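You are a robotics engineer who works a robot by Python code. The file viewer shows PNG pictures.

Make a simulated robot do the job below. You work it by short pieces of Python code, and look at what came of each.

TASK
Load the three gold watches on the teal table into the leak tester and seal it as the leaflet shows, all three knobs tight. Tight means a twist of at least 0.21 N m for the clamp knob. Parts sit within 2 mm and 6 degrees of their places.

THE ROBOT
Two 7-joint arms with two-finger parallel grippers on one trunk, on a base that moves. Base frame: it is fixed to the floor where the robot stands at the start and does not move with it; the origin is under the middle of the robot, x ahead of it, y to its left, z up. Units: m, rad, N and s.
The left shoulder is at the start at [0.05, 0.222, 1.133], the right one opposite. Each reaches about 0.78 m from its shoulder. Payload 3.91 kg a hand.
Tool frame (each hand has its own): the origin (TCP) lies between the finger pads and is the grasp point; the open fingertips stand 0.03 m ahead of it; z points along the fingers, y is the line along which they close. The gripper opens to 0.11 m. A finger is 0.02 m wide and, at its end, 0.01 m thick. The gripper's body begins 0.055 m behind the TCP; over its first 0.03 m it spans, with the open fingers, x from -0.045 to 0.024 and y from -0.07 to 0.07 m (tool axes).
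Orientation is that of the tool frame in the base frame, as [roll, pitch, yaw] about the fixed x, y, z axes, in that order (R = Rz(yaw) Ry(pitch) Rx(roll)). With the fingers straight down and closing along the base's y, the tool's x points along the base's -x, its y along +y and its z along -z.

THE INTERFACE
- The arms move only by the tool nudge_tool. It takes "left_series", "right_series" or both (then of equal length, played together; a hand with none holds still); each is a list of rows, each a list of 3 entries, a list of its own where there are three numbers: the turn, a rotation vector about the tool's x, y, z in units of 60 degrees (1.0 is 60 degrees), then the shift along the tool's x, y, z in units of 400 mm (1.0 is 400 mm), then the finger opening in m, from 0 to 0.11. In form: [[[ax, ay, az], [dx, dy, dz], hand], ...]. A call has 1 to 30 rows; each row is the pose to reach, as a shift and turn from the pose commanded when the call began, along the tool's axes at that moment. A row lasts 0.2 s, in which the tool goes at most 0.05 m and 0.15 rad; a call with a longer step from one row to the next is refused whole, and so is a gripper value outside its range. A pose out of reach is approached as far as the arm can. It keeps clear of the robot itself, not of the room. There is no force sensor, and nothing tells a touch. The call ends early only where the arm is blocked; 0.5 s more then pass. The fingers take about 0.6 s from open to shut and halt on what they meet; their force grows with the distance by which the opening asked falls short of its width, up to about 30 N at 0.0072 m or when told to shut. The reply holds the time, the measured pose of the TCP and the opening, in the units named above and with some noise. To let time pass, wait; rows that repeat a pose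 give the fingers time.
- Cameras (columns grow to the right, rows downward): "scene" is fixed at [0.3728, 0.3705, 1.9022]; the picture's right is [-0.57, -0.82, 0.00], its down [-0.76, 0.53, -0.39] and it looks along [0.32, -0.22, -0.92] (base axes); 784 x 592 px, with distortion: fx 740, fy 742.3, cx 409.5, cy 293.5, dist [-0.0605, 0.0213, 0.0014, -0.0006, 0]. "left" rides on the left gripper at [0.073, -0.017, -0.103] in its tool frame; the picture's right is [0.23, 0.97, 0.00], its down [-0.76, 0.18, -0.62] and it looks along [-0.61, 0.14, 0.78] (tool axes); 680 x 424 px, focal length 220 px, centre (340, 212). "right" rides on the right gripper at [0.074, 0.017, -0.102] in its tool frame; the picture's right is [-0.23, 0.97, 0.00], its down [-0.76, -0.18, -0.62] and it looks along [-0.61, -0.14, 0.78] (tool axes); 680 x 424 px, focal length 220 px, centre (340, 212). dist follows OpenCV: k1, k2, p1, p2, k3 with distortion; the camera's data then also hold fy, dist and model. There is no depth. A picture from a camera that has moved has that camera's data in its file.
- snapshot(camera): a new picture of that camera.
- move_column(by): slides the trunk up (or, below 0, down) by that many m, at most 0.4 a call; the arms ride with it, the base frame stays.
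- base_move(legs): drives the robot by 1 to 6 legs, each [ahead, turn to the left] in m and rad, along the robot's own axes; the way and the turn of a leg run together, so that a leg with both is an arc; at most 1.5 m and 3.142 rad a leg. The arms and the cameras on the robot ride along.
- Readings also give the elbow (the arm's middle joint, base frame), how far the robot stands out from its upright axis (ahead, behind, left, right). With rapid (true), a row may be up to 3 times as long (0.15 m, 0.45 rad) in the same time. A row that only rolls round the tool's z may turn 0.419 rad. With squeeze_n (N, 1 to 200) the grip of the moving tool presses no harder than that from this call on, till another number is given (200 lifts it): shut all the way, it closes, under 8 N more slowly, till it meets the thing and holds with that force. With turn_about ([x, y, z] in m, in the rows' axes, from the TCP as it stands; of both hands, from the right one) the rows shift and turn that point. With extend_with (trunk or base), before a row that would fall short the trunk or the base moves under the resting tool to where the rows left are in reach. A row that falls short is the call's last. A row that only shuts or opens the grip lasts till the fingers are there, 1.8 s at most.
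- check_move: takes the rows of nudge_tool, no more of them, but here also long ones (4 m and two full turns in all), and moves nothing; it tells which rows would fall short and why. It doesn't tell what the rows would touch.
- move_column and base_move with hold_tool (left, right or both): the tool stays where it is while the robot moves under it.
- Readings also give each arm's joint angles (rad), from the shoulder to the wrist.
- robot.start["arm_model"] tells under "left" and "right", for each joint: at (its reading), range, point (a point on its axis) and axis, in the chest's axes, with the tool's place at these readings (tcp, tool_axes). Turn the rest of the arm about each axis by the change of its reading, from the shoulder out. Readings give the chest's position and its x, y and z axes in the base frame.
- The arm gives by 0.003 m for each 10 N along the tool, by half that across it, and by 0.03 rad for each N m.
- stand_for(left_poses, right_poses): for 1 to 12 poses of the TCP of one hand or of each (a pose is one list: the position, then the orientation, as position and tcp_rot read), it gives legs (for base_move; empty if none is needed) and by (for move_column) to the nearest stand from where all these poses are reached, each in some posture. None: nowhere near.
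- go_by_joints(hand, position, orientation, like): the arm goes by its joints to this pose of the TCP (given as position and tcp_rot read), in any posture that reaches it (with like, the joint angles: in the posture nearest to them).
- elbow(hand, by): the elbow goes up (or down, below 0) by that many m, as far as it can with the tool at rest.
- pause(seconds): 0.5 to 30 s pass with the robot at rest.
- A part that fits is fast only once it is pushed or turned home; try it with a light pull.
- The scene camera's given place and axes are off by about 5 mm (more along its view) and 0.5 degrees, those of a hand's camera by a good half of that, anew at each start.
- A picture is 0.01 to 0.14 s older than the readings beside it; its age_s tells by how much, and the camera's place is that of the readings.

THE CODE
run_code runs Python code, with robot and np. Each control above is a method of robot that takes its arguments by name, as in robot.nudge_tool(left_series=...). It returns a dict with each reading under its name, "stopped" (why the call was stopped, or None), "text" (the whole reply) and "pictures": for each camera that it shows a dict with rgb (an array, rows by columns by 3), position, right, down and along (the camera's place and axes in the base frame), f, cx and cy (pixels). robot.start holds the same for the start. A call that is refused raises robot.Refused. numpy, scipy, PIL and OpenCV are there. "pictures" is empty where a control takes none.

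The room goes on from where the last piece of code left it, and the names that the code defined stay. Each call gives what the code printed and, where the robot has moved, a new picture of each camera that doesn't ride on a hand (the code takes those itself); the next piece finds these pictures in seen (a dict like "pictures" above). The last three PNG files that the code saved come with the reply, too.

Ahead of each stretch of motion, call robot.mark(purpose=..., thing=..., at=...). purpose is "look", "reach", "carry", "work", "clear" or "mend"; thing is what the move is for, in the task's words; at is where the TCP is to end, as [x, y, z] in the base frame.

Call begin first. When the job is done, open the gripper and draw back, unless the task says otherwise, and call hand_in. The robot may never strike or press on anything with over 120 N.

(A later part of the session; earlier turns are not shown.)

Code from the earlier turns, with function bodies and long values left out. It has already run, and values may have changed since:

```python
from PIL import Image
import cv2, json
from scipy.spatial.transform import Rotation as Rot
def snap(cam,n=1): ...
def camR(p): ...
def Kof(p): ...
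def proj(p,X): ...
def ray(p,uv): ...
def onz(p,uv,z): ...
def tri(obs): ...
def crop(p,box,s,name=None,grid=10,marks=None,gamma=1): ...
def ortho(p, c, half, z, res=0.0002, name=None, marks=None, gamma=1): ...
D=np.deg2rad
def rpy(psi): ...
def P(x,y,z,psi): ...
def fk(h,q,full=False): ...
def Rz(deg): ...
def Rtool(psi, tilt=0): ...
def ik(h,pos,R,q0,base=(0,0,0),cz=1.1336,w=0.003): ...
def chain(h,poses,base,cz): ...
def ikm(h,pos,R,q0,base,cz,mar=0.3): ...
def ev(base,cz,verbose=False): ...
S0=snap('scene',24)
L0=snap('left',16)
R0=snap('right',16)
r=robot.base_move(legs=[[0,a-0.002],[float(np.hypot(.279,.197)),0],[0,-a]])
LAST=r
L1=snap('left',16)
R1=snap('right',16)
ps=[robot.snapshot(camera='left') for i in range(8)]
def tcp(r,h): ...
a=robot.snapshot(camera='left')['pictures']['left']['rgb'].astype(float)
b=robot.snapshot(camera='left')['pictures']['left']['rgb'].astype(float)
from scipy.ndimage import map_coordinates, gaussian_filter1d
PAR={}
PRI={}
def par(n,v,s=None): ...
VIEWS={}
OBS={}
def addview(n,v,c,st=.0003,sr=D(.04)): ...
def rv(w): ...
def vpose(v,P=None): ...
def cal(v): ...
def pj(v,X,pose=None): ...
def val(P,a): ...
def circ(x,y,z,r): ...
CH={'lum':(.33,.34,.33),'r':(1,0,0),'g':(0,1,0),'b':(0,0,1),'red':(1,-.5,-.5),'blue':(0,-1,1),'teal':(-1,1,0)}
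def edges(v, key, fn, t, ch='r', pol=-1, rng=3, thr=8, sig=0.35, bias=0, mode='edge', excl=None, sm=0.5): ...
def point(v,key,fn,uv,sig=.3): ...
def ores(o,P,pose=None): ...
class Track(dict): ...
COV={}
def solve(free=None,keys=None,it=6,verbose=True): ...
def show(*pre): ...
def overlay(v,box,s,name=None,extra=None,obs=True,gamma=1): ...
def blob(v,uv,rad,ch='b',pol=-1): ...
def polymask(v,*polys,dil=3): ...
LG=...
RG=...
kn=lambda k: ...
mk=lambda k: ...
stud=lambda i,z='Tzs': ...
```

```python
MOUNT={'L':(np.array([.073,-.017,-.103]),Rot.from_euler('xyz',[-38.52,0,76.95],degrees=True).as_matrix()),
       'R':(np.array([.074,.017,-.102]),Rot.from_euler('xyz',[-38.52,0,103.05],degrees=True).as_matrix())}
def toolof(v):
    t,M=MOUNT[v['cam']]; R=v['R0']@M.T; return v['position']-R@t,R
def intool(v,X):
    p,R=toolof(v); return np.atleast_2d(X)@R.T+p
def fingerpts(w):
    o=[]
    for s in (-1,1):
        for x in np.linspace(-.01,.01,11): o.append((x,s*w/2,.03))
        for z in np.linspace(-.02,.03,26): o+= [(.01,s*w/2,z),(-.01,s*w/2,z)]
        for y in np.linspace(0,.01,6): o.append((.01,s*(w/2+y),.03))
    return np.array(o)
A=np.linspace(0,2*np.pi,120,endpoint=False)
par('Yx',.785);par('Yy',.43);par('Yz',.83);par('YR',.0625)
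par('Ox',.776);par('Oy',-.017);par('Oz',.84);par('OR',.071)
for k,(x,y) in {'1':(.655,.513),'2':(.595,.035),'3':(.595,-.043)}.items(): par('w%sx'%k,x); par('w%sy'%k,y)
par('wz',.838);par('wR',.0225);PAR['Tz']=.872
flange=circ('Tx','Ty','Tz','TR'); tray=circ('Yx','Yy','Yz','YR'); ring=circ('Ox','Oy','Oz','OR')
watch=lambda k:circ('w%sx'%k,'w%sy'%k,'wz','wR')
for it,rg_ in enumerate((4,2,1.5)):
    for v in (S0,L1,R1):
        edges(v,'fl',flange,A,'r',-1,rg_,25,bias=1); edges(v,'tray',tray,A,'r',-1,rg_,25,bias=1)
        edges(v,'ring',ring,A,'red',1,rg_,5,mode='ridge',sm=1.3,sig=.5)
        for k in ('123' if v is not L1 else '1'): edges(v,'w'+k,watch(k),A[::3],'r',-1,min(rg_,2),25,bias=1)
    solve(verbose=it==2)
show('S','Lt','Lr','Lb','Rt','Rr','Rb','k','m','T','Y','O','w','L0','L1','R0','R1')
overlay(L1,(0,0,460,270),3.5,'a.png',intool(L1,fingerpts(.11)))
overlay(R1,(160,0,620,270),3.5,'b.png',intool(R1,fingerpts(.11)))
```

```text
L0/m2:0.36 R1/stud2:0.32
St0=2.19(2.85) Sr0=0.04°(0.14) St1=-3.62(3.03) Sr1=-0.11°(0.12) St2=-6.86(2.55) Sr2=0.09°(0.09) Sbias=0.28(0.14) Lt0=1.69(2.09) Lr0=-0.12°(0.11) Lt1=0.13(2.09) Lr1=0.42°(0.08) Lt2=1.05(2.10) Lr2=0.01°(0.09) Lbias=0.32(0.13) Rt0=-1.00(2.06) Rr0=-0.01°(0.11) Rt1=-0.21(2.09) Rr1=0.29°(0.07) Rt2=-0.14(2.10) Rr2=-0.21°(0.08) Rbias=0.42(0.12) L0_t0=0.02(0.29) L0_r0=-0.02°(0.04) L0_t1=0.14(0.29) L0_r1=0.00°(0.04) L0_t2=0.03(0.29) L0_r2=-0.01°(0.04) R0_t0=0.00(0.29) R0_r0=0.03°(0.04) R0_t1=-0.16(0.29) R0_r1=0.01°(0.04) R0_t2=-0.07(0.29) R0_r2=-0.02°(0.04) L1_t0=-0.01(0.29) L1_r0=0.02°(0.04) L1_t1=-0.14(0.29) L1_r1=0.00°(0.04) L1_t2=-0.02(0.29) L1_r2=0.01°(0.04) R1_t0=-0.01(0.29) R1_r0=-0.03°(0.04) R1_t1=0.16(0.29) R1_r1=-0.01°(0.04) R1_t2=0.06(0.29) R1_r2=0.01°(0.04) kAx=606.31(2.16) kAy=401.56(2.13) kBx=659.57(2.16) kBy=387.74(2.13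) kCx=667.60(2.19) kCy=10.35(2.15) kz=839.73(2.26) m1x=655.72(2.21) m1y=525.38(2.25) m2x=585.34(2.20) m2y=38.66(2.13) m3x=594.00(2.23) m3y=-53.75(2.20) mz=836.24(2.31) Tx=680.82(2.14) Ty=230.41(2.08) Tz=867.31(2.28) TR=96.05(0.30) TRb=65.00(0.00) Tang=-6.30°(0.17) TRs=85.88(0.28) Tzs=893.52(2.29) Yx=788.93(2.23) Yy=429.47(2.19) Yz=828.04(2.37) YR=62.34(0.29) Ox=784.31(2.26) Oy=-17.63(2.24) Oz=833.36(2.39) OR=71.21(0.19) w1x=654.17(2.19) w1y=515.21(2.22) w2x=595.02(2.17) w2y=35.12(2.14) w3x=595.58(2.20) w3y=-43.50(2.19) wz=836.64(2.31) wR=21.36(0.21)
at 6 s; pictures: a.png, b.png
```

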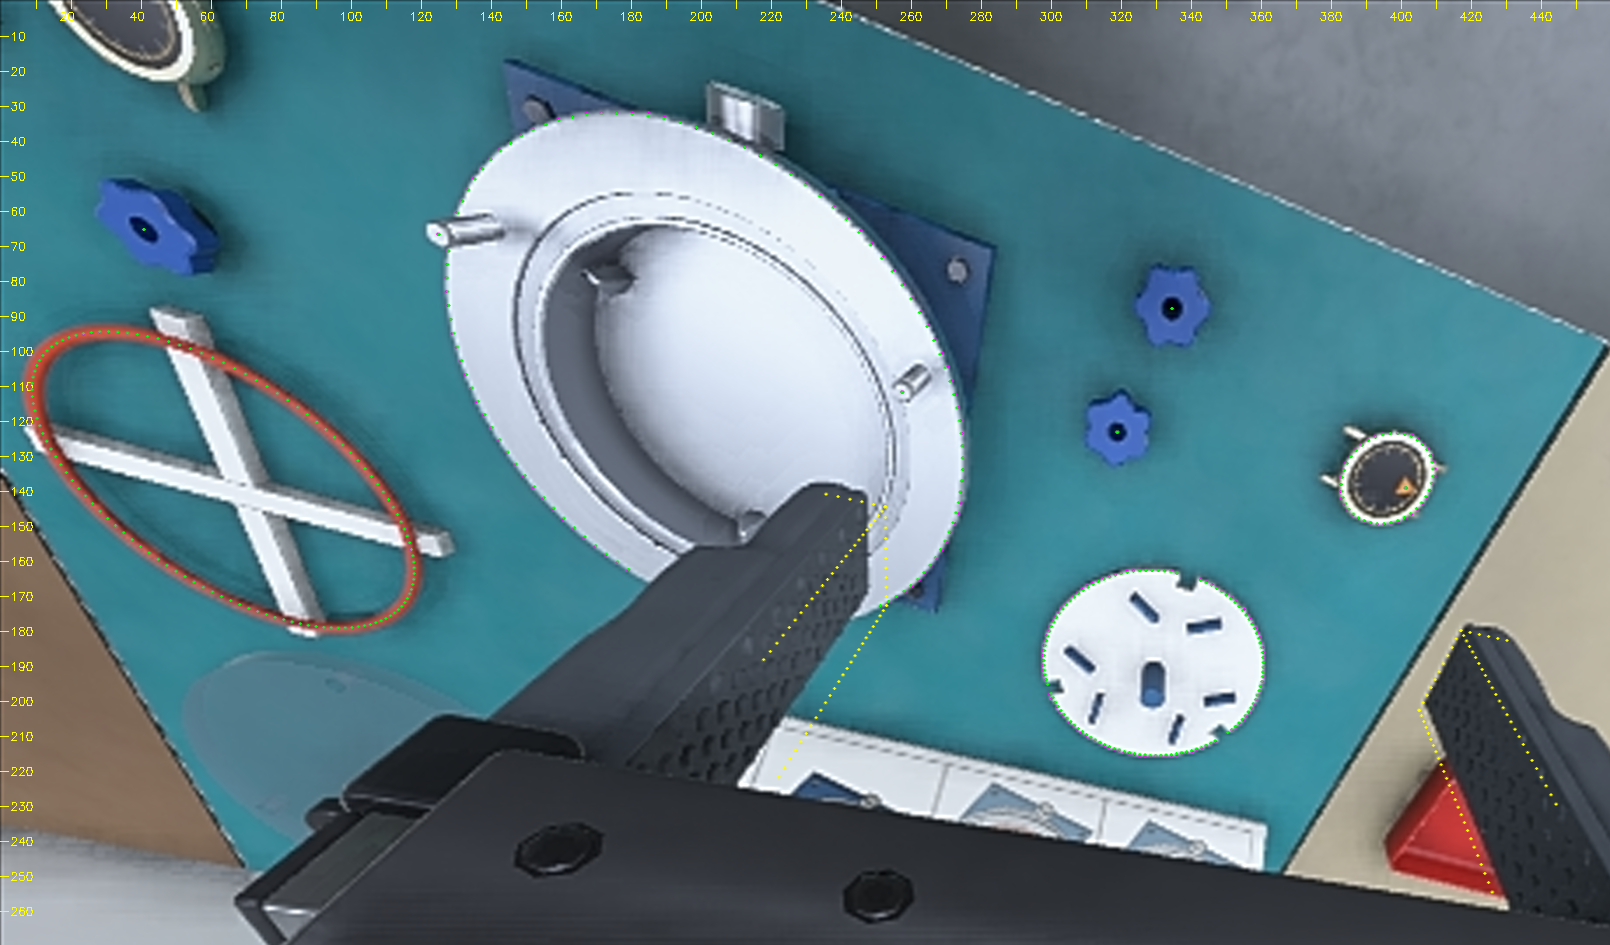

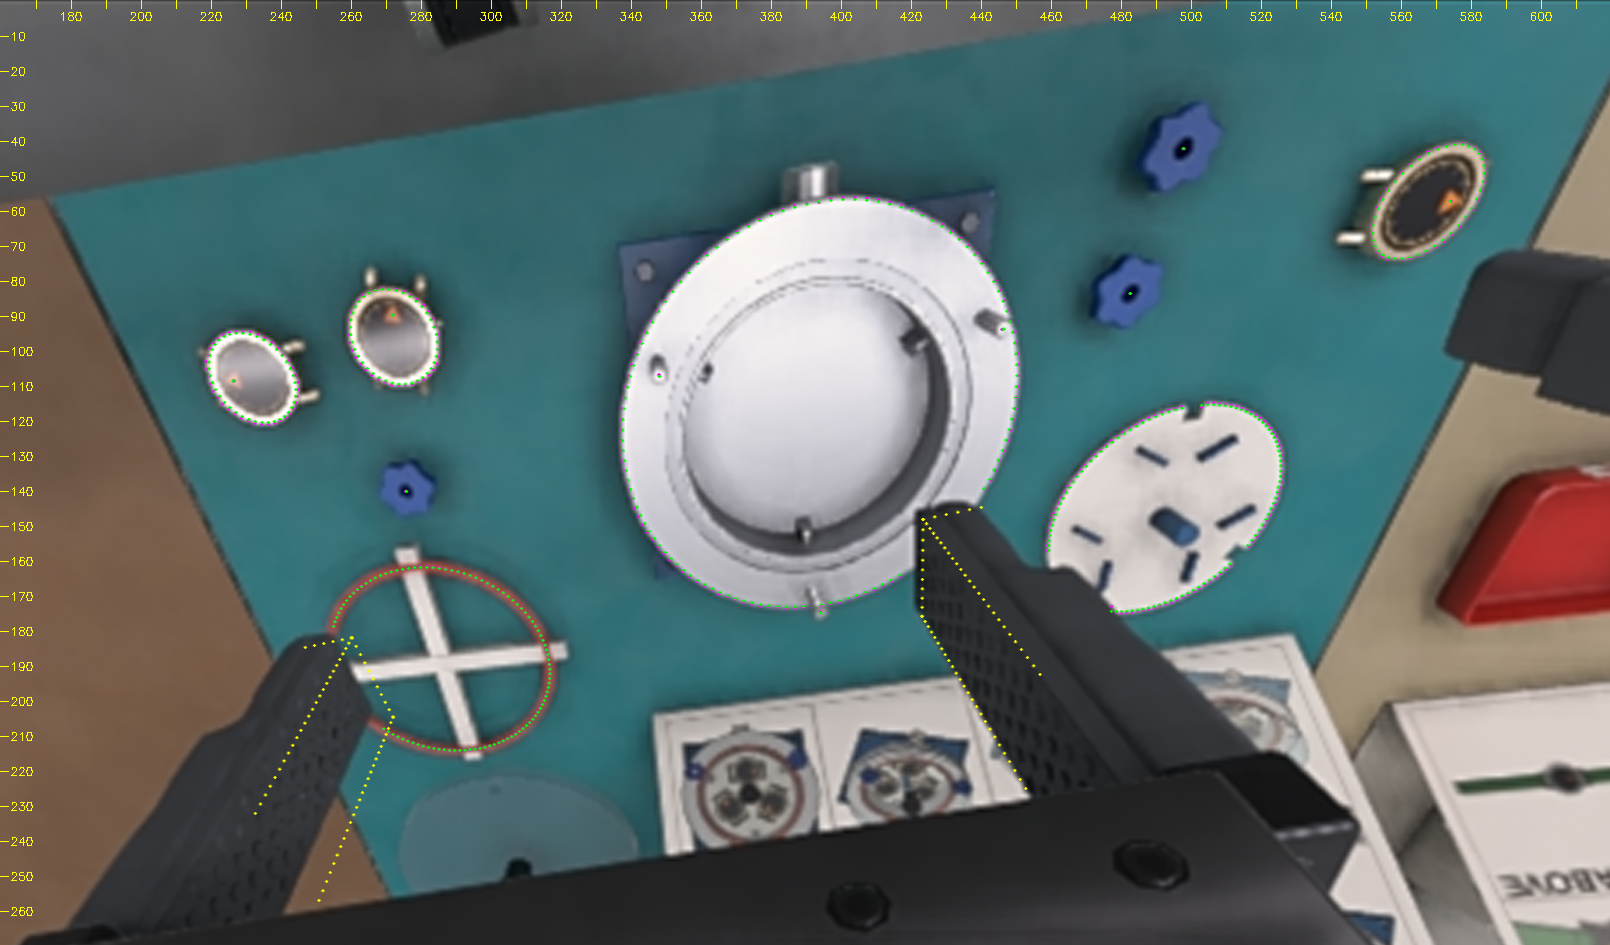

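```python
a=np.hstack([overlay(L1,(190,125,270,235),9,None,intool(L1,fingerpts(.11)),obs=False,gamma=.6),overlay(L1,(395,165,475,275),9,None,intool(L1,fingerpts(.11)),obs=False,gamma=.6)])
Image.fromarray(a).save('a.png')
a=np.hstack([overlay(R1,(205,165,285,275),9,None,intool(R1,fingerpts(.11)),obs=False,gamma=.5),overlay(R1,(410,130,490,240),9,None,intool(R1,fingerpts(.11)),obs=False,gamma=.5)])
Image.fromarray(a).save('b.png')
```

```text
at 6 s; pictures: a.png, b.png
```

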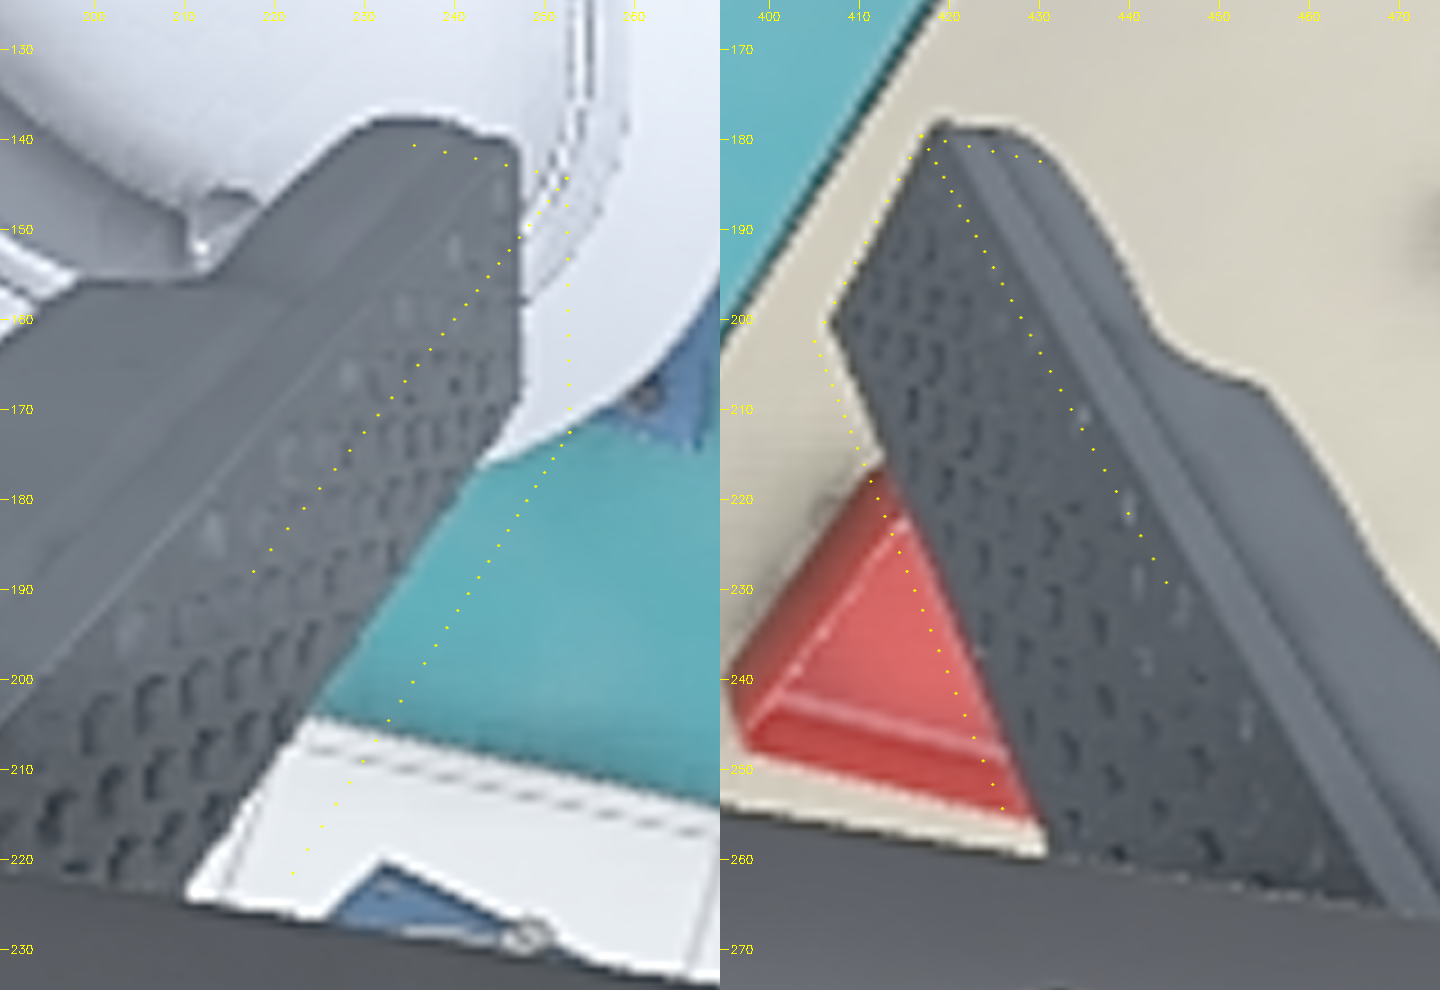

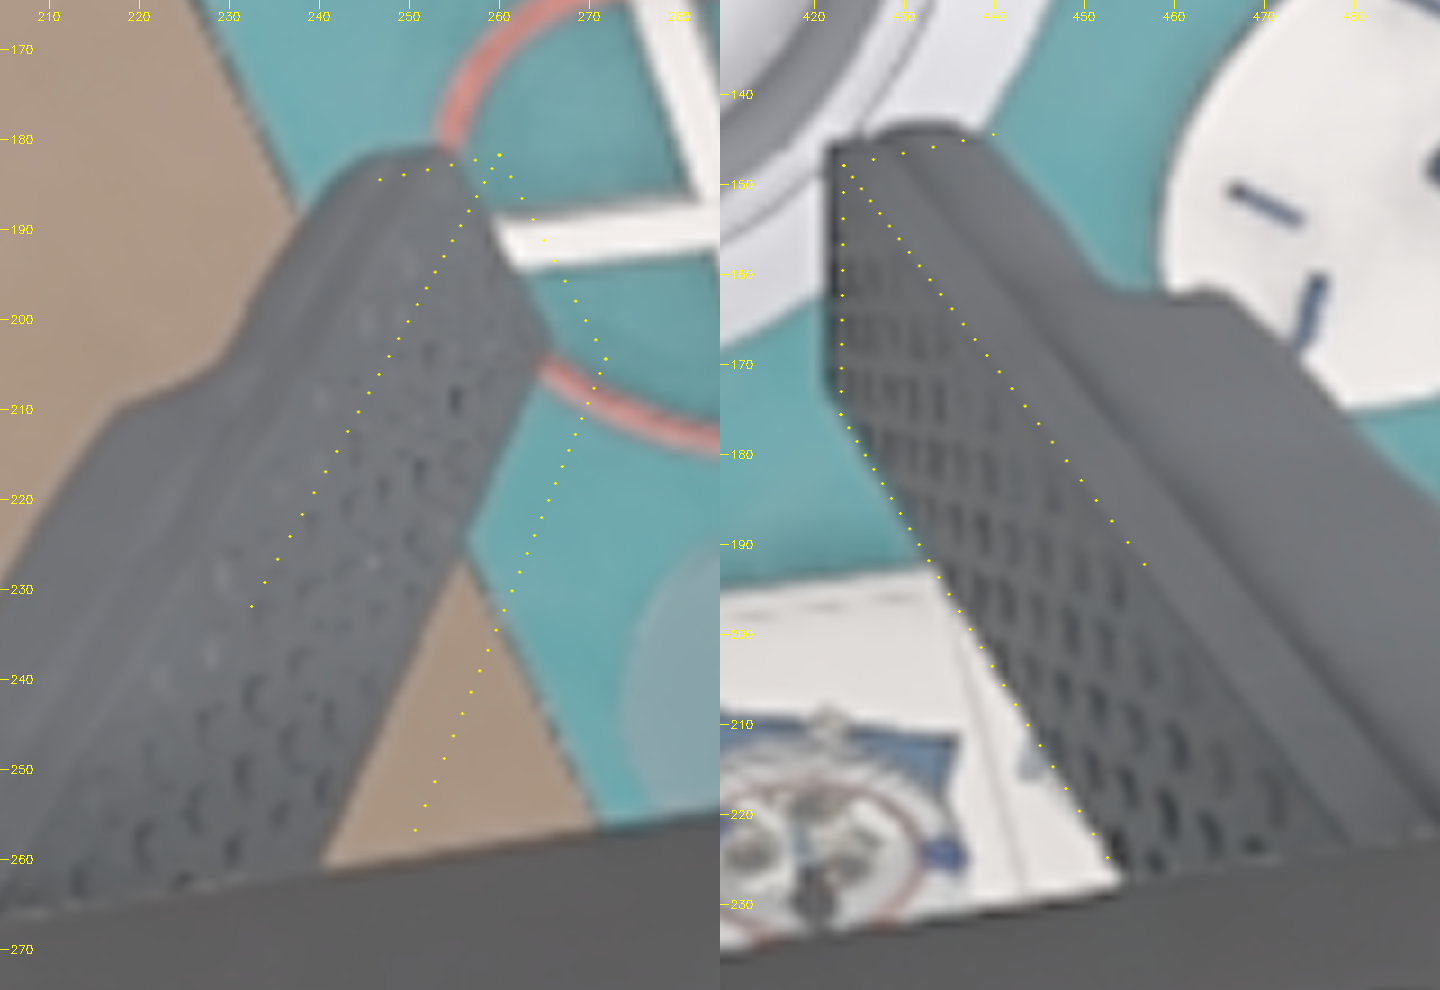

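```python
par('fz',.03,.0005);par('fhw',.01,.0005);par('foff',0,.0005);par('fsl',0,.02)
def fview(v,n):
    t,M=MOUNT[v['cam']]; q={k:v[k] for k in ('rgb','rgbf','f','cx','cy','cam')}; q.update(name=n,position=t,R0=M); VIEWS[n]=q; return q
def ftip(s,w): return lambda P,t: np.c_[-s*t*P['fhw'],np.full(len(t),s*(w/2+P['foff'])),np.full(len(t),P['fz'])]
def ffar(s,w): return lambda P,t: np.c_[np.full(len(t),-P['fhw']),s*(w/2+P['foff']+P['fsl']*(P['fz']-t)),t]
def fcorner(s,x,w): return lambda P: np.array([x*P['fhw'],s*(w/2+P['foff']),P['fz']])
FL=fview(L1,'FL'); FR=fview(R1,'FR')
for v,c in ((FL,[(247.2,140.3),(247.4,169.5),(418.3,177.8),(406.5,200.5)]),(FR,[(254.7,181),(266,203.3),(421,145.3),(421,172.5)])):
    for (s,x),uv in zip([(-1,1),(-1,-1),(1,1),(1,-1)],c): point(v,'fc%d%d'%(s,x),fcorner(s,x,.11),uv,.5)
def linepts(v,key,fn,t,uvs,sig=.4):
    t=np.array(t,float); uv=pj(v,fn(PAR,t)); tg=pj(v,fn(PAR,t+1e-4))-uv; tg/=np.linalg.norm(tg,axis=1,keepdims=True)
    OBS[(v['name'],key)]=dict(v=v,fn=fn,t=t,uv=np.array(uvs,float),n=np.c_[-tg[:,1],tg[:,0]],sig=sig,bias=0)
linepts(FL,'ff-1',ffar(-1,.11),[-.018],[(210.5,223.5)]); linepts(FL,'ff1',ffar(1,.11),[-.018],[(430.7,259.5)])
linepts(FR,'ff-1',ffar(-1,.11),[-.018],[(240.5,260.5)]); linepts(FR,'ff1',ffar(1,.11),[-.018],[(454,227.5)])
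solve(verbose=1)
show('S','Lt','Lr','Lb','Rt','Rr','Rb','f','k','T','Y','O','w')
```

```text
L0/m2:0.35 FL/fc-1-1:0.44 FL/fc11:0.26 FR/fc-11:0.61 FR/fc11:0.32 FR/fc1-1:0.58
St0=-2.07(2.22) Sr0=0.11°(0.14) St1=-2.97(2.53) Sr1=-0.05°(0.12) St2=-4.25(1.47) Sr2=0.11°(0.07) Sbias=0.31(0.14) Lt0=2.91(0.23) Lr0=-0.17°(0.10) Lt1=0.99(0.46) Lr1=0.37°(0.07) Lt2=5.25(1.13) Lr2=0.00°(0.07) Lbias=0.33(0.12) Rt0=1.95(0.21) Rr0=-0.01°(0.10) Rt1=0.76(0.44) Rr1=0.23°(0.06) Rt2=2.79(1.14) Rr2=-0.21°(0.06) Rbias=0.45(0.12) kAx=609.57(0.76) kAy=403.21(0.44) kBx=662.81(0.79) kBy=389.37(0.45) kCx=670.74(0.84) kCy=11.98(0.56) kz=837.63(1.32) Tx=684.00(0.77) Ty=232.11(0.34) Tz=865.19(1.34) TR=96.01(0.26) TRb=65.00(0.00) Tang=-6.33°(0.16) TRs=85.88(0.25) Tzs=891.32(1.37) Yx=792.13(0.95) Yy=430.97(0.54) Yz=826.00(1.47) YR=62.26(0.28) Ox=787.47(1.00) Oy=-16.15(0.73) Oz=831.29(1.53) OR=71.24(0.18) w1x=657.44(0.82) w1y=516.71(0.61) w2x=598.10(0.79) w2y=36.80(0.55) w3x=598.63(0.83) w3y=-41.88(0.69) wz=834.62(1.40) wR=21.31(0.21) fz=29.88(0.49) fhw=9.71(0.15) foff=0.45(0.41) fsl=5.09(4.25)
at 6 s; pictures: none, as the robot has not moved
```

```python
Sc=cal(S0)
b0,b1=onz(Sc,[(133,366),(371,242.5)],.823); e=(b1-b0)/np.linalg.norm(b1-b0)
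for uv,b in (((21.5,209),b0),((309,74.5),b1)):
    d=ray(Sc,uv)[0]; t=((b-Sc['position'])@e)/(d@e); print(b.round(3),(Sc['position']+t*d).round(3))
BASE=(.2785,.195,-0.6)
qs=np.array(LAST['left_joint angles'])
q,e_,m,j=ikm('left',(.775,.425,1.0),Rtool(48),np.array([1.74,1.03,-1.51,1.94,1.72,-1.73,1.72]),BASE,1.1335)
print(q.round(2),e_,m); QH=q
for s in np.linspace(0,1,11):
    p,R,pts=fk('left',qs+(q-qs)*s,True); o=np.array([BASE[0],BASE[1],1.1335])
    print(round(s,1),(p+o).round(3),R[:,2].round(2),(pts[3]+o).round(2))
```

```text
[0.899 0.528 0.823] [1.047 0.516 1.085]
[0.864 0.11  0.823] [1.017 0.097 1.08 ]
[ 1.68  0.79 -1.55  1.54  1.65 -1.67  1.61] 9.856234057595863e-07 0.33507368808355187
0.0 [0.617 0.414 1.094] [-0.  0. -1.] [0.43 0.63 1.31]
0.1 [0.632 0.481 1.108] [ 0.08 -0.05 -1.  ] [0.39 0.66 1.29]
0.2 [0.634 0.538 1.106] [ 0.13 -0.12 -0.98] [0.35 0.69 1.26]
0.3 [0.635 0.577 1.087] [ 0.17 -0.2  -0.96] [0.33 0.7  1.21]
0.4 [0.641 0.593 1.057] [ 0.17 -0.3  -0.94] [0.34 0.71 1.17]
0.5 [0.657 0.586 1.025] [ 0.15 -0.38 -0.91] [0.35 0.71 1.13]
0.6 [0.679 0.56  0.998] [ 0.09 -0.43 -0.9 ] [0.39 0.71 1.1 ]
0.7 [0.704 0.523 0.982] [ 0.03 -0.42 -0.91] [0.43 0.69 1.09]
0.8 [0.728 0.483 0.977] [-0.02 -0.35 -0.94] [0.48 0.67 1.09]
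0.9 [0.751 0.45  0.982] [-0.04 -0.21 -0.98] [0.52 0.65 1.12]
1.0 [0.773 0.43  1.   ] [ 0. -0. -1.] [0.55 0.61 1.16]
at 6 s; pictures: none, as the robot has not moved
```

```python
READ=[]
def note(r):
    global LAST; LAST=r; READ.append(r); return r
def brief(r,hs=('left','right')):
    print('t',r['t'],'stopped',r['stopped'])
    for h in hs:
        p,R=tcp(r,h); print(h,p,'psi %.1f'%psi_of(R),'z',R[:,2].round(3),'w',r[h+'_gripper_width'],np.round(r[h+'_joint angles'],2))
    print('chest',r['chest position'])
def psi_of(R): return np.rad2deg(np.arctan2(-R[1,0],-R[0,0]))
q,e_,m,j=ikm('left',(.788,.431,.98),Rtool(50),QH,BASE,1.1335)
robot.mark(purpose='reach',thing='watch tray',at=[.788,.431,.98])
r=note(robot.go_by_joints(hand='left',position=[.788,.431,.98],orientation=[np.pi,0,D(50)-np.pi],like=[float(x) for x in q]))
print(r['text'])
L2=snap('left',8); addview('L2',L2,'L'); polymask(L2,LG)
p,R=toolof(L2); print(p,psi_of(R),R[:,2])
overlay(L2,(0,0,680,300),2.4,'a.png',np.vstack([tray(PAR,A),flange(PAR,A)]))
```

```text
t: 10.2
left_position: [0.7889, 0.4317, 0.9799]
left_tcp_rot: [-3.14, -0.003, -2.267]
left_gripper_width: 0.1098
left_joint angles: [1.593, 0.773, -1.487, 1.485, 1.581, -1.669, 1.602]
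left_elbow: [0.5608, 0.6063, 1.1407]
right_position: [0.6175, 0.1508, 1.1571]
right_tcp_rot: [3.141, 0.0, 3.128]
right_gripper_width: 0.1099
right_joint angles: [1.888, 0.339, -1.194, 1.765, -1.154, 1.96, -1.571]
right_elbow: [0.5944, -0.1093, 1.231]
trunk travel left (down, up): [-0.375, 0.107]
robot x, y, heading: [0.2793, 0.1969, -0.017]
stands out: [0.568, 0.293, 0.48, 0.365]
chest position: [0.2785, 0.1946, 1.1344]
chest axes: [[0.9999, -0.0114, 0.0], [0.0114, 0.9999, 0.0], [0.0, 0.0, 1.0]]
[0.78930685 0.43058304 0.9811287 ] 50.283044763630556 [-6.12832518e-04 -2.25332212e-03 -9.99997273e-01]
at 10 s; pictures: scene, a.png
```

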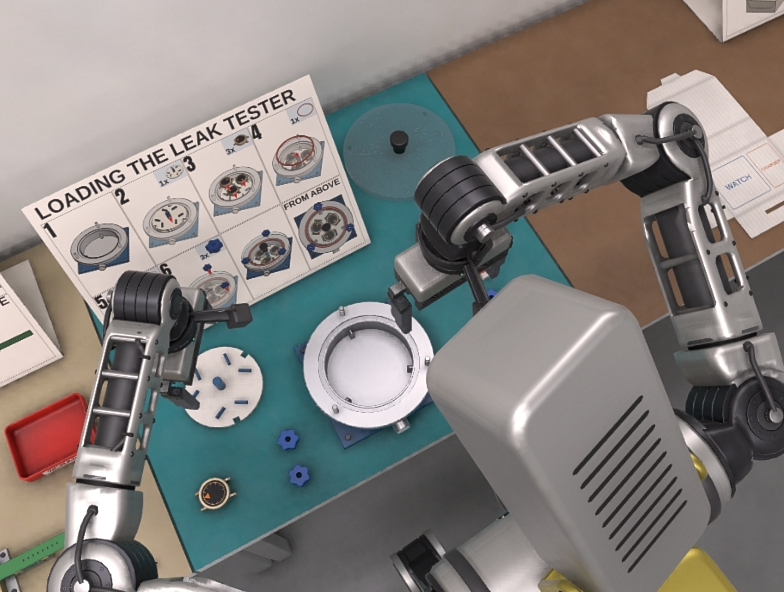

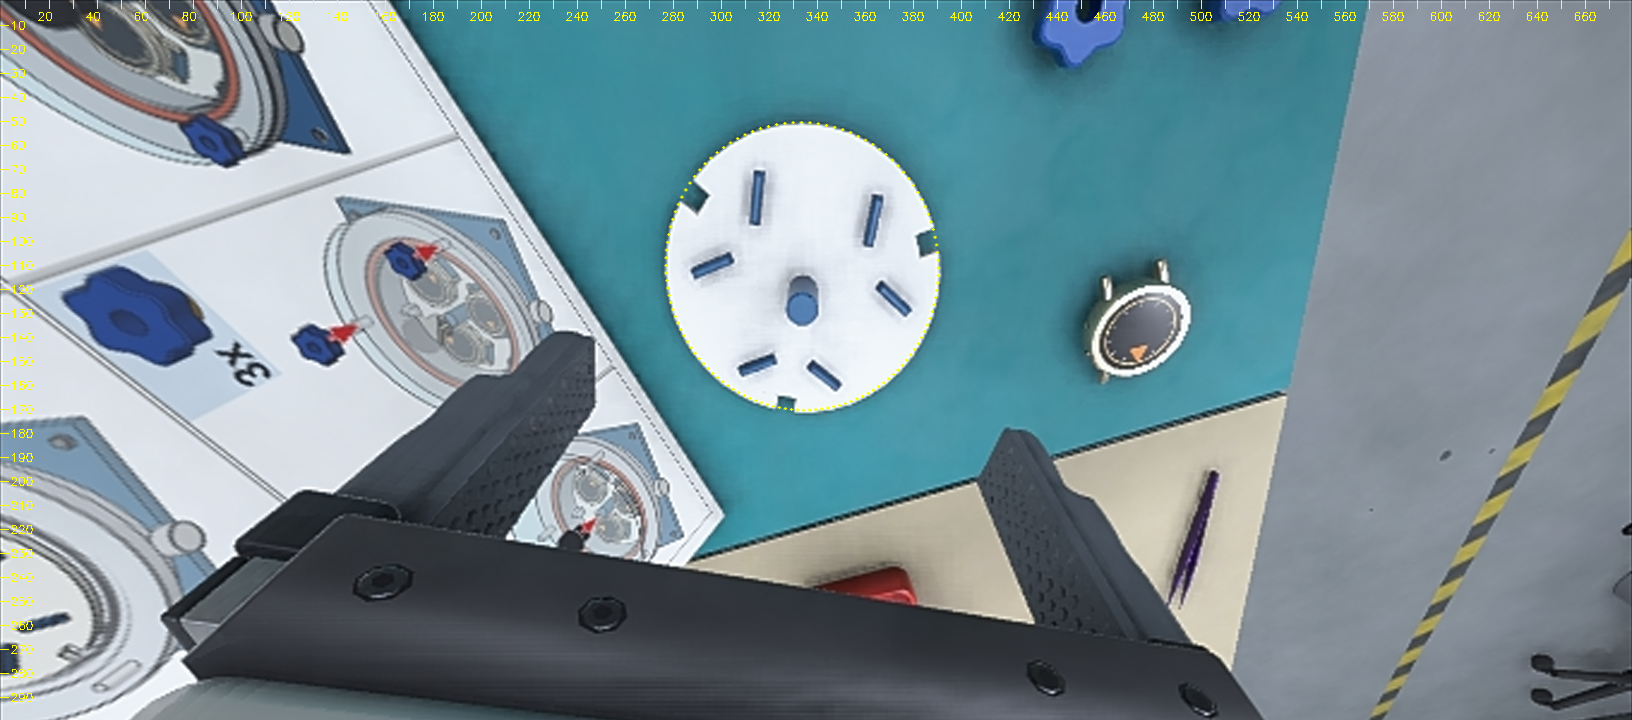

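```python
def rot2(P,ang,x,y,u,w,z):
    a=val(P,ang); return np.c_[val(P,x)+u*np.cos(a)-w*np.sin(a),val(P,y)+u*np.sin(a)+w*np.cos(a),np.zeros(np.size(u+w))+z]
par('Yang',D(174)); par('Ynw',.0047); par('Ynr',.0545); par('Ypz',.852); par('YpR',.0065)
def notch(pre,i,s):
    # side wall of notch i; normal points from the white plate into the notch
    return lambda P,t: rot2(P,lambda P:P[pre+'ang']+i*2*np.pi/3,pre+'x',pre+'y',.0585+s*t,np.full(len(t),s*P['Ynw']),P[pre+'z'])
def notchb(pre,i): return lambda P,t: rot2(P,lambda P:P[pre+'ang']+i*2*np.pi/3,pre+'x',pre+'y',np.full(len(t),P['Ynr']),t,P[pre+'z'])
def tray_obs(v,pre='Y',rg_=2,which=(0,1,2),rim=True):
    if rim:
        t=PAR[pre+'ang']+A[(np.abs((np.rad2deg(A)+60)%120-60)>7)]
        edges(v,pre+'rim',circ(pre+'x',pre+'y',pre+'z','YR'),t,'r',-1,rg_,25,bias=1)
    for i in which:
        for s in (-1,1): edges(v,pre+'n%d%d'%(i,s),notch(pre,i,s),np.linspace(-.002,.002,4),'r',-1,rg_,20,bias=1,sig=.5)
        edges(v,pre+'nb%d'%i,notchb(pre,i),np.linspace(-.0025,.0025,4),'r',-1,rg_,20,bias=1,sig=.5)
for v in (S0,L1,R1): OBS.pop((v['name'],'tray'))
point(L2,'m1',mk('1'),blob(L2,(474,146.5),4,'or',1),.35)
ptop=lambda P:np.array([P['Yx'],P['Yy'],P['Ypz']])
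for v,uv in ((S0,(216.6,380.5)),(L1,(328.6,198.8)),(R1,(498.7,151.5))): point(v,'ptop',ptop,uv,.5)
point(L2,'ptop',ptop,(334.0,128.5),.5)
for rg_ in (2.5,1.5):
    for v in (S0,L1,R1,L2): tray_obs(v,rg_=rg_)
    edges(L2,'w1',watch('1'),A[::2],'r',-1,rg_,25,bias=1)
    solve(verbose=rg_<2)
show('S','Lt','Lr','Lb','Rt','Rr','Rb','f','k','T','Y','O','w','L2','L1')
overlay(L2,(265,40,405,180),8,'a.png'); overlay(L2,(410,0,530,170),7,'b.png')
```

```text
L0/m2:0.38 R1/stud2:0.31 FL/fc-1-1:0.43 FL/fc11:0.28 FR/fc-11:0.62 FR/fc11:0.31 FR/fc1-1:0.58 R1/ptop:0.77
St0=-1.77(2.02) Sr0=0.10°(0.12) St1=-3.08(2.32) Sr1=-0.07°(0.10) St2=-4.82(1.21) Sr2=0.09°(0.06) Sbias=0.28(0.09) Lt0=2.87(0.21) Lr0=-0.17°(0.08) Lt1=1.04(0.41) Lr1=0.40°(0.06) Lt2=4.72(0.90) Lr2=-0.00°(0.06) Lbias=0.31(0.09) Rt0=1.90(0.20) Rr0=-0.01°(0.09) Rt1=0.83(0.43) Rr1=0.25°(0.06) Rt2=2.31(0.94) Rr2=-0.21°(0.06) Rbias=0.42(0.08) L1_t0=0.14(0.25) L1_r0=0.01°(0.03) L1_t1=0.06(0.24) L1_r1=0.00°(0.04) L1_t2=-0.22(0.26) L1_r2=0.01°(0.03) kAx=609.33(0.44) kAy=403.45(0.35) kBx=662.59(0.47) kBy=389.62(0.35) kCx=670.62(0.68) kCy=12.23(0.50) kz=838.04(1.06) Tx=683.83(0.51) Ty=232.33(0.29) Tz=865.62(1.09) TR=96.06(0.20) TRb=65.00(0.00) Tang=-6.31°(0.15) TRs=85.89(0.23) Tzs=891.76(1.14) Yx=791.89(0.46) Yy=431.26(0.38) Yz=826.54(1.11) YR=62.33(0.20) Ox=787.39(0.80) Oy=-15.92(0.64) Oz=831.61(1.28) OR=71.25(0.16) w1x=657.15(0.42) w1y=516.95(0.39) w2x=597.94(0.64) w2y=37.05(0.47) w3x=598.48(0.70) w3y=-41.59(0.58) wz=835.21(1.03) wR=21.35(0.14) fz=29.91(0.49) fhw=9.74(0.14) foff=0.63(0.32) fsl=5.49(4.23) L2_t0=-0.02(0.28) L2_r0=0.02°(0.04) L2_t1=-0.20(0.25) L2_r1=-0.00°(0.04) L2_t2=0.00(0.28) L2_r2=-0.01°(0.04) Yang=173.68°(0.10) Ynw=5.16(0.14) Ynr=54.03(0.21) Ypz=853.04(1.35) YpR=6.50(0.00)
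at 10 s; pictures: a.png, b.png
```

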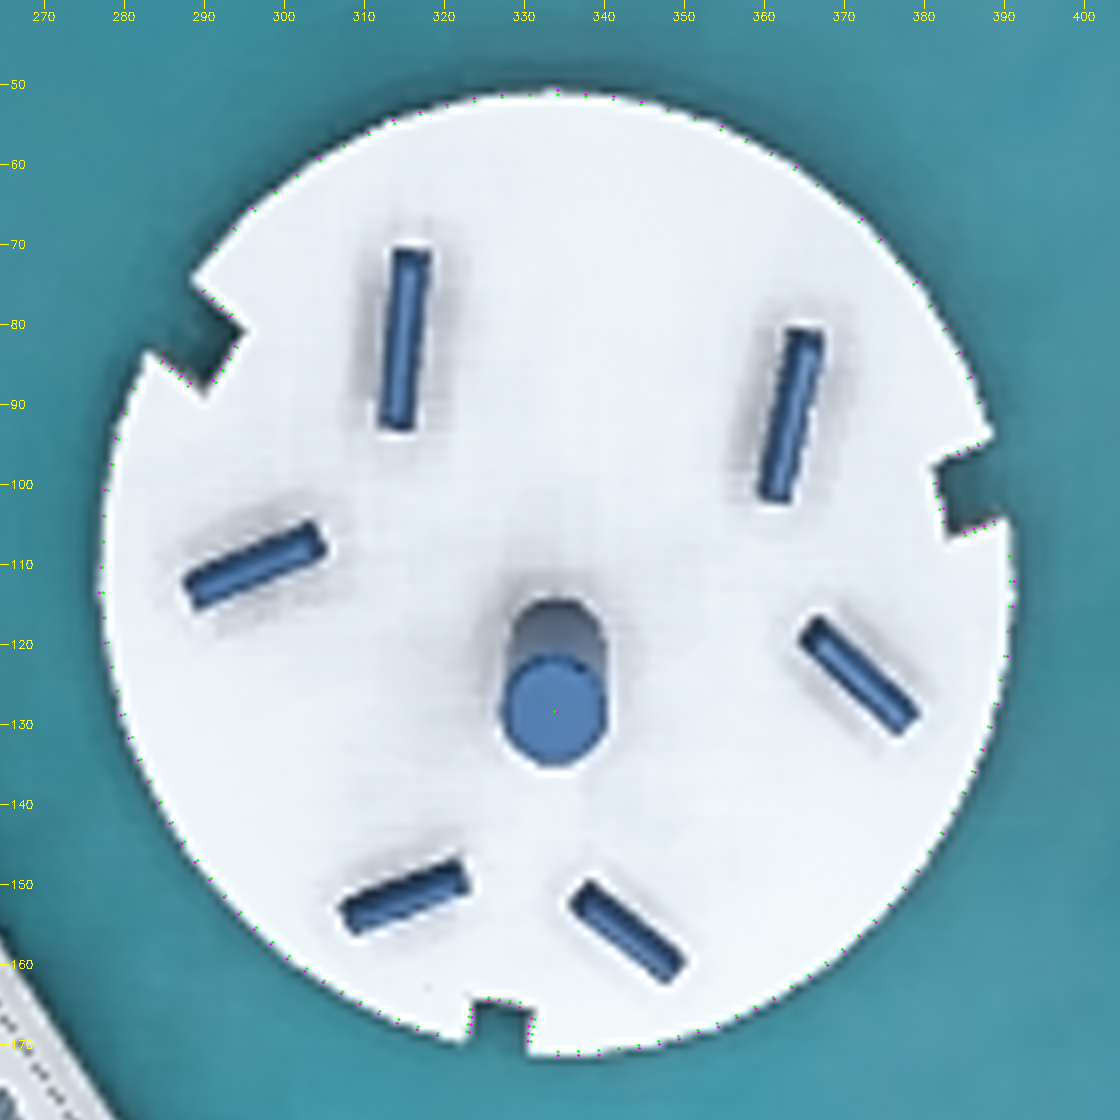

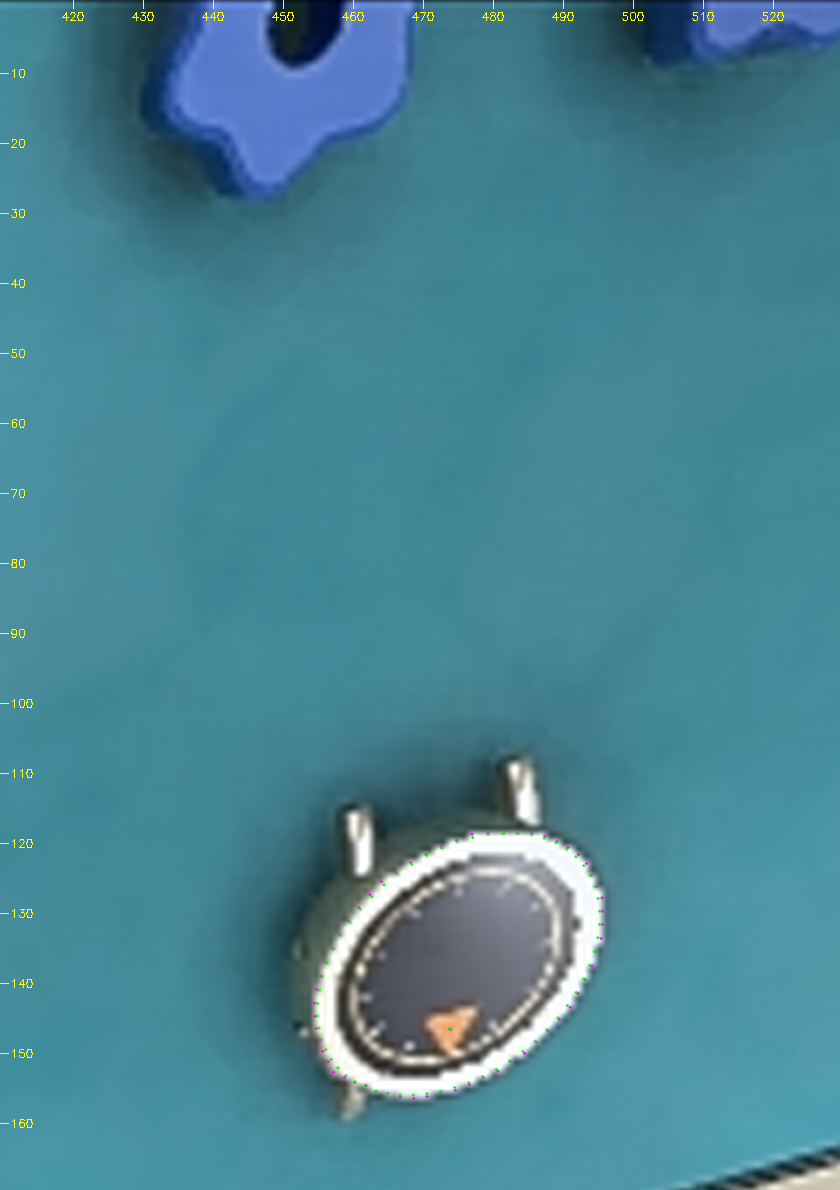

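```python
from scipy.spatial.transform import Slerp
HC={'left':'L','right':'R'}
def actual(h):
    p=robot.snapshot(camera=h)['pictures'][h]; v=dict(p); v['cam']=HC[h]; v['R0']=camR(p); return toolof(v)
CMD={'left':(np.array([.788,.431,.98]),Rtool(50)),'right':actual('right')}
WID={'left':.11,'right':.11}
ERR={h:(np.zeros(3),np.eye(3)) for h in HC}
def upderr(h):
    p,R=actual(h); ERR[h]=(p-CMD[h][0],R@CMD[h][1].T); return p,R
def asR(o): return Rtool(o) if np.isscalar(o) else o
def path(h,wps,vmax=.035,wmax=.12,n=None,rnd=.02,comp=True):
    # wps: (pos, psi or R, width); returns the commanded poses
    e,E=ERR[h] if comp else (np.zeros(3),np.eye(3))
    ps=[CMD[h][0]]+[np.array(w[0],float)-e for w in wps]; Rs=[CMD[h][1]]+[E.T@asR(w[1]) for w in wps]; ws=[WID[h]]+[w[2] for w in wps]
    rr=Rot.from_matrix(np.array(Rs)); L=[0]
    for i in range(1,len(ps)):
        vm=wps[i-1][3] if len(wps[i-1])>3 else vmax
        L.append(L[-1]+max(np.linalg.norm(ps[i]-ps[i-1])/vm,(rr[i]*rr[i-1].inv()).magnitude()/wmax,1e-3))
    L=np.array(L); T=L[-1]; ra=min(1.5,T)
    N=n or max(1,int(np.ceil(T+ra)))
    u=np.linspace(0,1,2001); f=min(ra/(T+ra),.5); vel=np.minimum(1,np.minimum(u/f,(1-u)/f)); s=np.cumsum(vel); s=(s-s[0])/(s[-1]-s[0])*T
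    ss=np.interp(np.arange(1,N+1)/N,u,s); sl=Slerp(L,rr); ps=np.array(ps); out=[]
    for x in ss:
        hw=min(.8,x,T-x); xs=np.clip(x+np.linspace(-hw,hw,9),0,T)
        p=np.array([np.interp(xs,L,ps[:,k]).mean() for k in range(3)])
        out.append((p,sl(min(x,T)).as_matrix(),float(np.interp(x,L,ws))))
    return out
def torows(h,poses):
    p0,R0_=CMD[h]
    return [[(Rot.from_matrix(R0_.T@R).as_rotvec()/D(60)).tolist(),(R0_.T@(p-p0)/.4).tolist(),float(np.clip(w,0,.11))] for p,R,w in poses]
def play(left=None,right=None,check=False,free=True,quiet=False,**kw):
    S={h:s for h,s in (('left',left),('right',right)) if s}
    N=max(len(s) for s in S.values())
    for h in S: S[h]=list(S[h])+[S[h][-1]]*(N-len(S[h]))
    args={h+'_series':torows(h,s) for h,s in S.items()}
    if check:
        print(robot.check_move(**args)['text']); return
    r=note(robot.nudge_tool(**args,**kw))
    for h,s in S.items(): CMD[h]=(s[-1][0],s[-1][1]); WID[h]=s[-1][2]
    if r['stopped']: print('STOPPED',r['text'])
    for h in S:
        p,R=actual(h); e=p-CMD[h][0]; E=R@CMD[h][1].T
        if free: ERR[h]=(e,E)
        if not quiet: print('t=%.1f'%r['t'],h,'n=%d'%N,(p*1000).round(2),'psi %.2f'%psi_of(R),'tilt',np.rad2deg(R[:2,2]).round(2),'err',(e*1000).round(2),np.rad2deg(Rot.from_matrix(E).as_rotvec()).round(2),'w',r[h+'_gripper_width'],np.round(r[h+'_joint angles'],2),'read',((np.array(r[h+'_position'])-p)*1000).round(1))
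    return r
upderr('left')
pl=path('left',[((.7919,.4313,.90),53.7,.045),((.7919,.4313,.8635),53.7,.04,.015)])
pr=path('right',[((.598,-.03,1.03),-6,.09),((.5985,-.0416,.94),-8,.07)])
print(len(pl),len(pr))
pl=path('left',[((.7919,.4313,.90),53.7,.045),((.7919,.4313,.8635),53.7,.04,.015)],n=len(pr))
play(pl,pr,check=True)
```

```text
7 11
every row is in reach
at 10 s; pictures: scene
```

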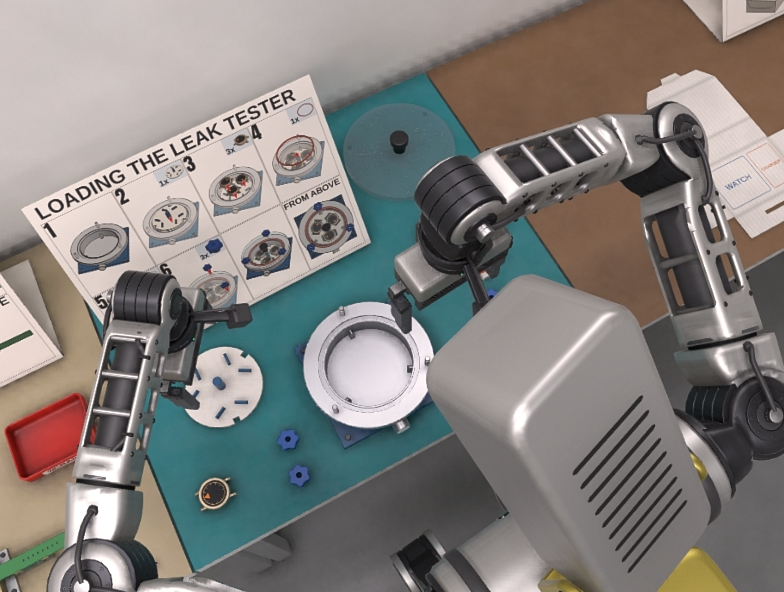

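```python
pl=path('left',[((.7919,.4313,.90),53.7,.04),((.7919,.4313,.865),53.7,.032,.015)],n=len(pr))
robot.mark(purpose='reach',thing='watch tray',at=[.792,.431,.865])
r=play(pl,pr)
L3=snap('left',8); addview('L3',L3,'L'); R2=snap('right',8); addview('R2',R2,'R')
overlay(L3,(150,20,520,290),4,'a.png',np.vstack([tray(PAR,A),intool(L3,fingerpts(.032))]))
overlay(R2,(0,0,680,300),2.4,'b.png',np.vstack([flange(PAR,A),watch('2')(PAR,A),watch('3')(PAR,A),ring(PAR,A)]))
```

```text
t=13.1 left n=11 [792.47 430.42 864.09] psi 53.23 tilt [-0.12  0.21] err [ 1.88 -1.29  0.22] [ 0.08  0.15 -0.19] w 0.0322 [ 1.41  0.75 -1.58  1.44  1.47 -1.44  1.64] read [-1.2  1.6 -0.7]
t=13.1 right n=11 [599.23 -40.94 937.69] psi -7.73 tilt [-0.12 -0.08] err [ 0.73  0.66 -2.31] [-0.08  0.12  0.27] w 0.07 [ 1.59  1.16 -1.62  2.31 -1.58  1.55 -1.87] read [-0.5 -0.2 -1.9]
at 13 s; pictures: scene, a.png, b.png
```

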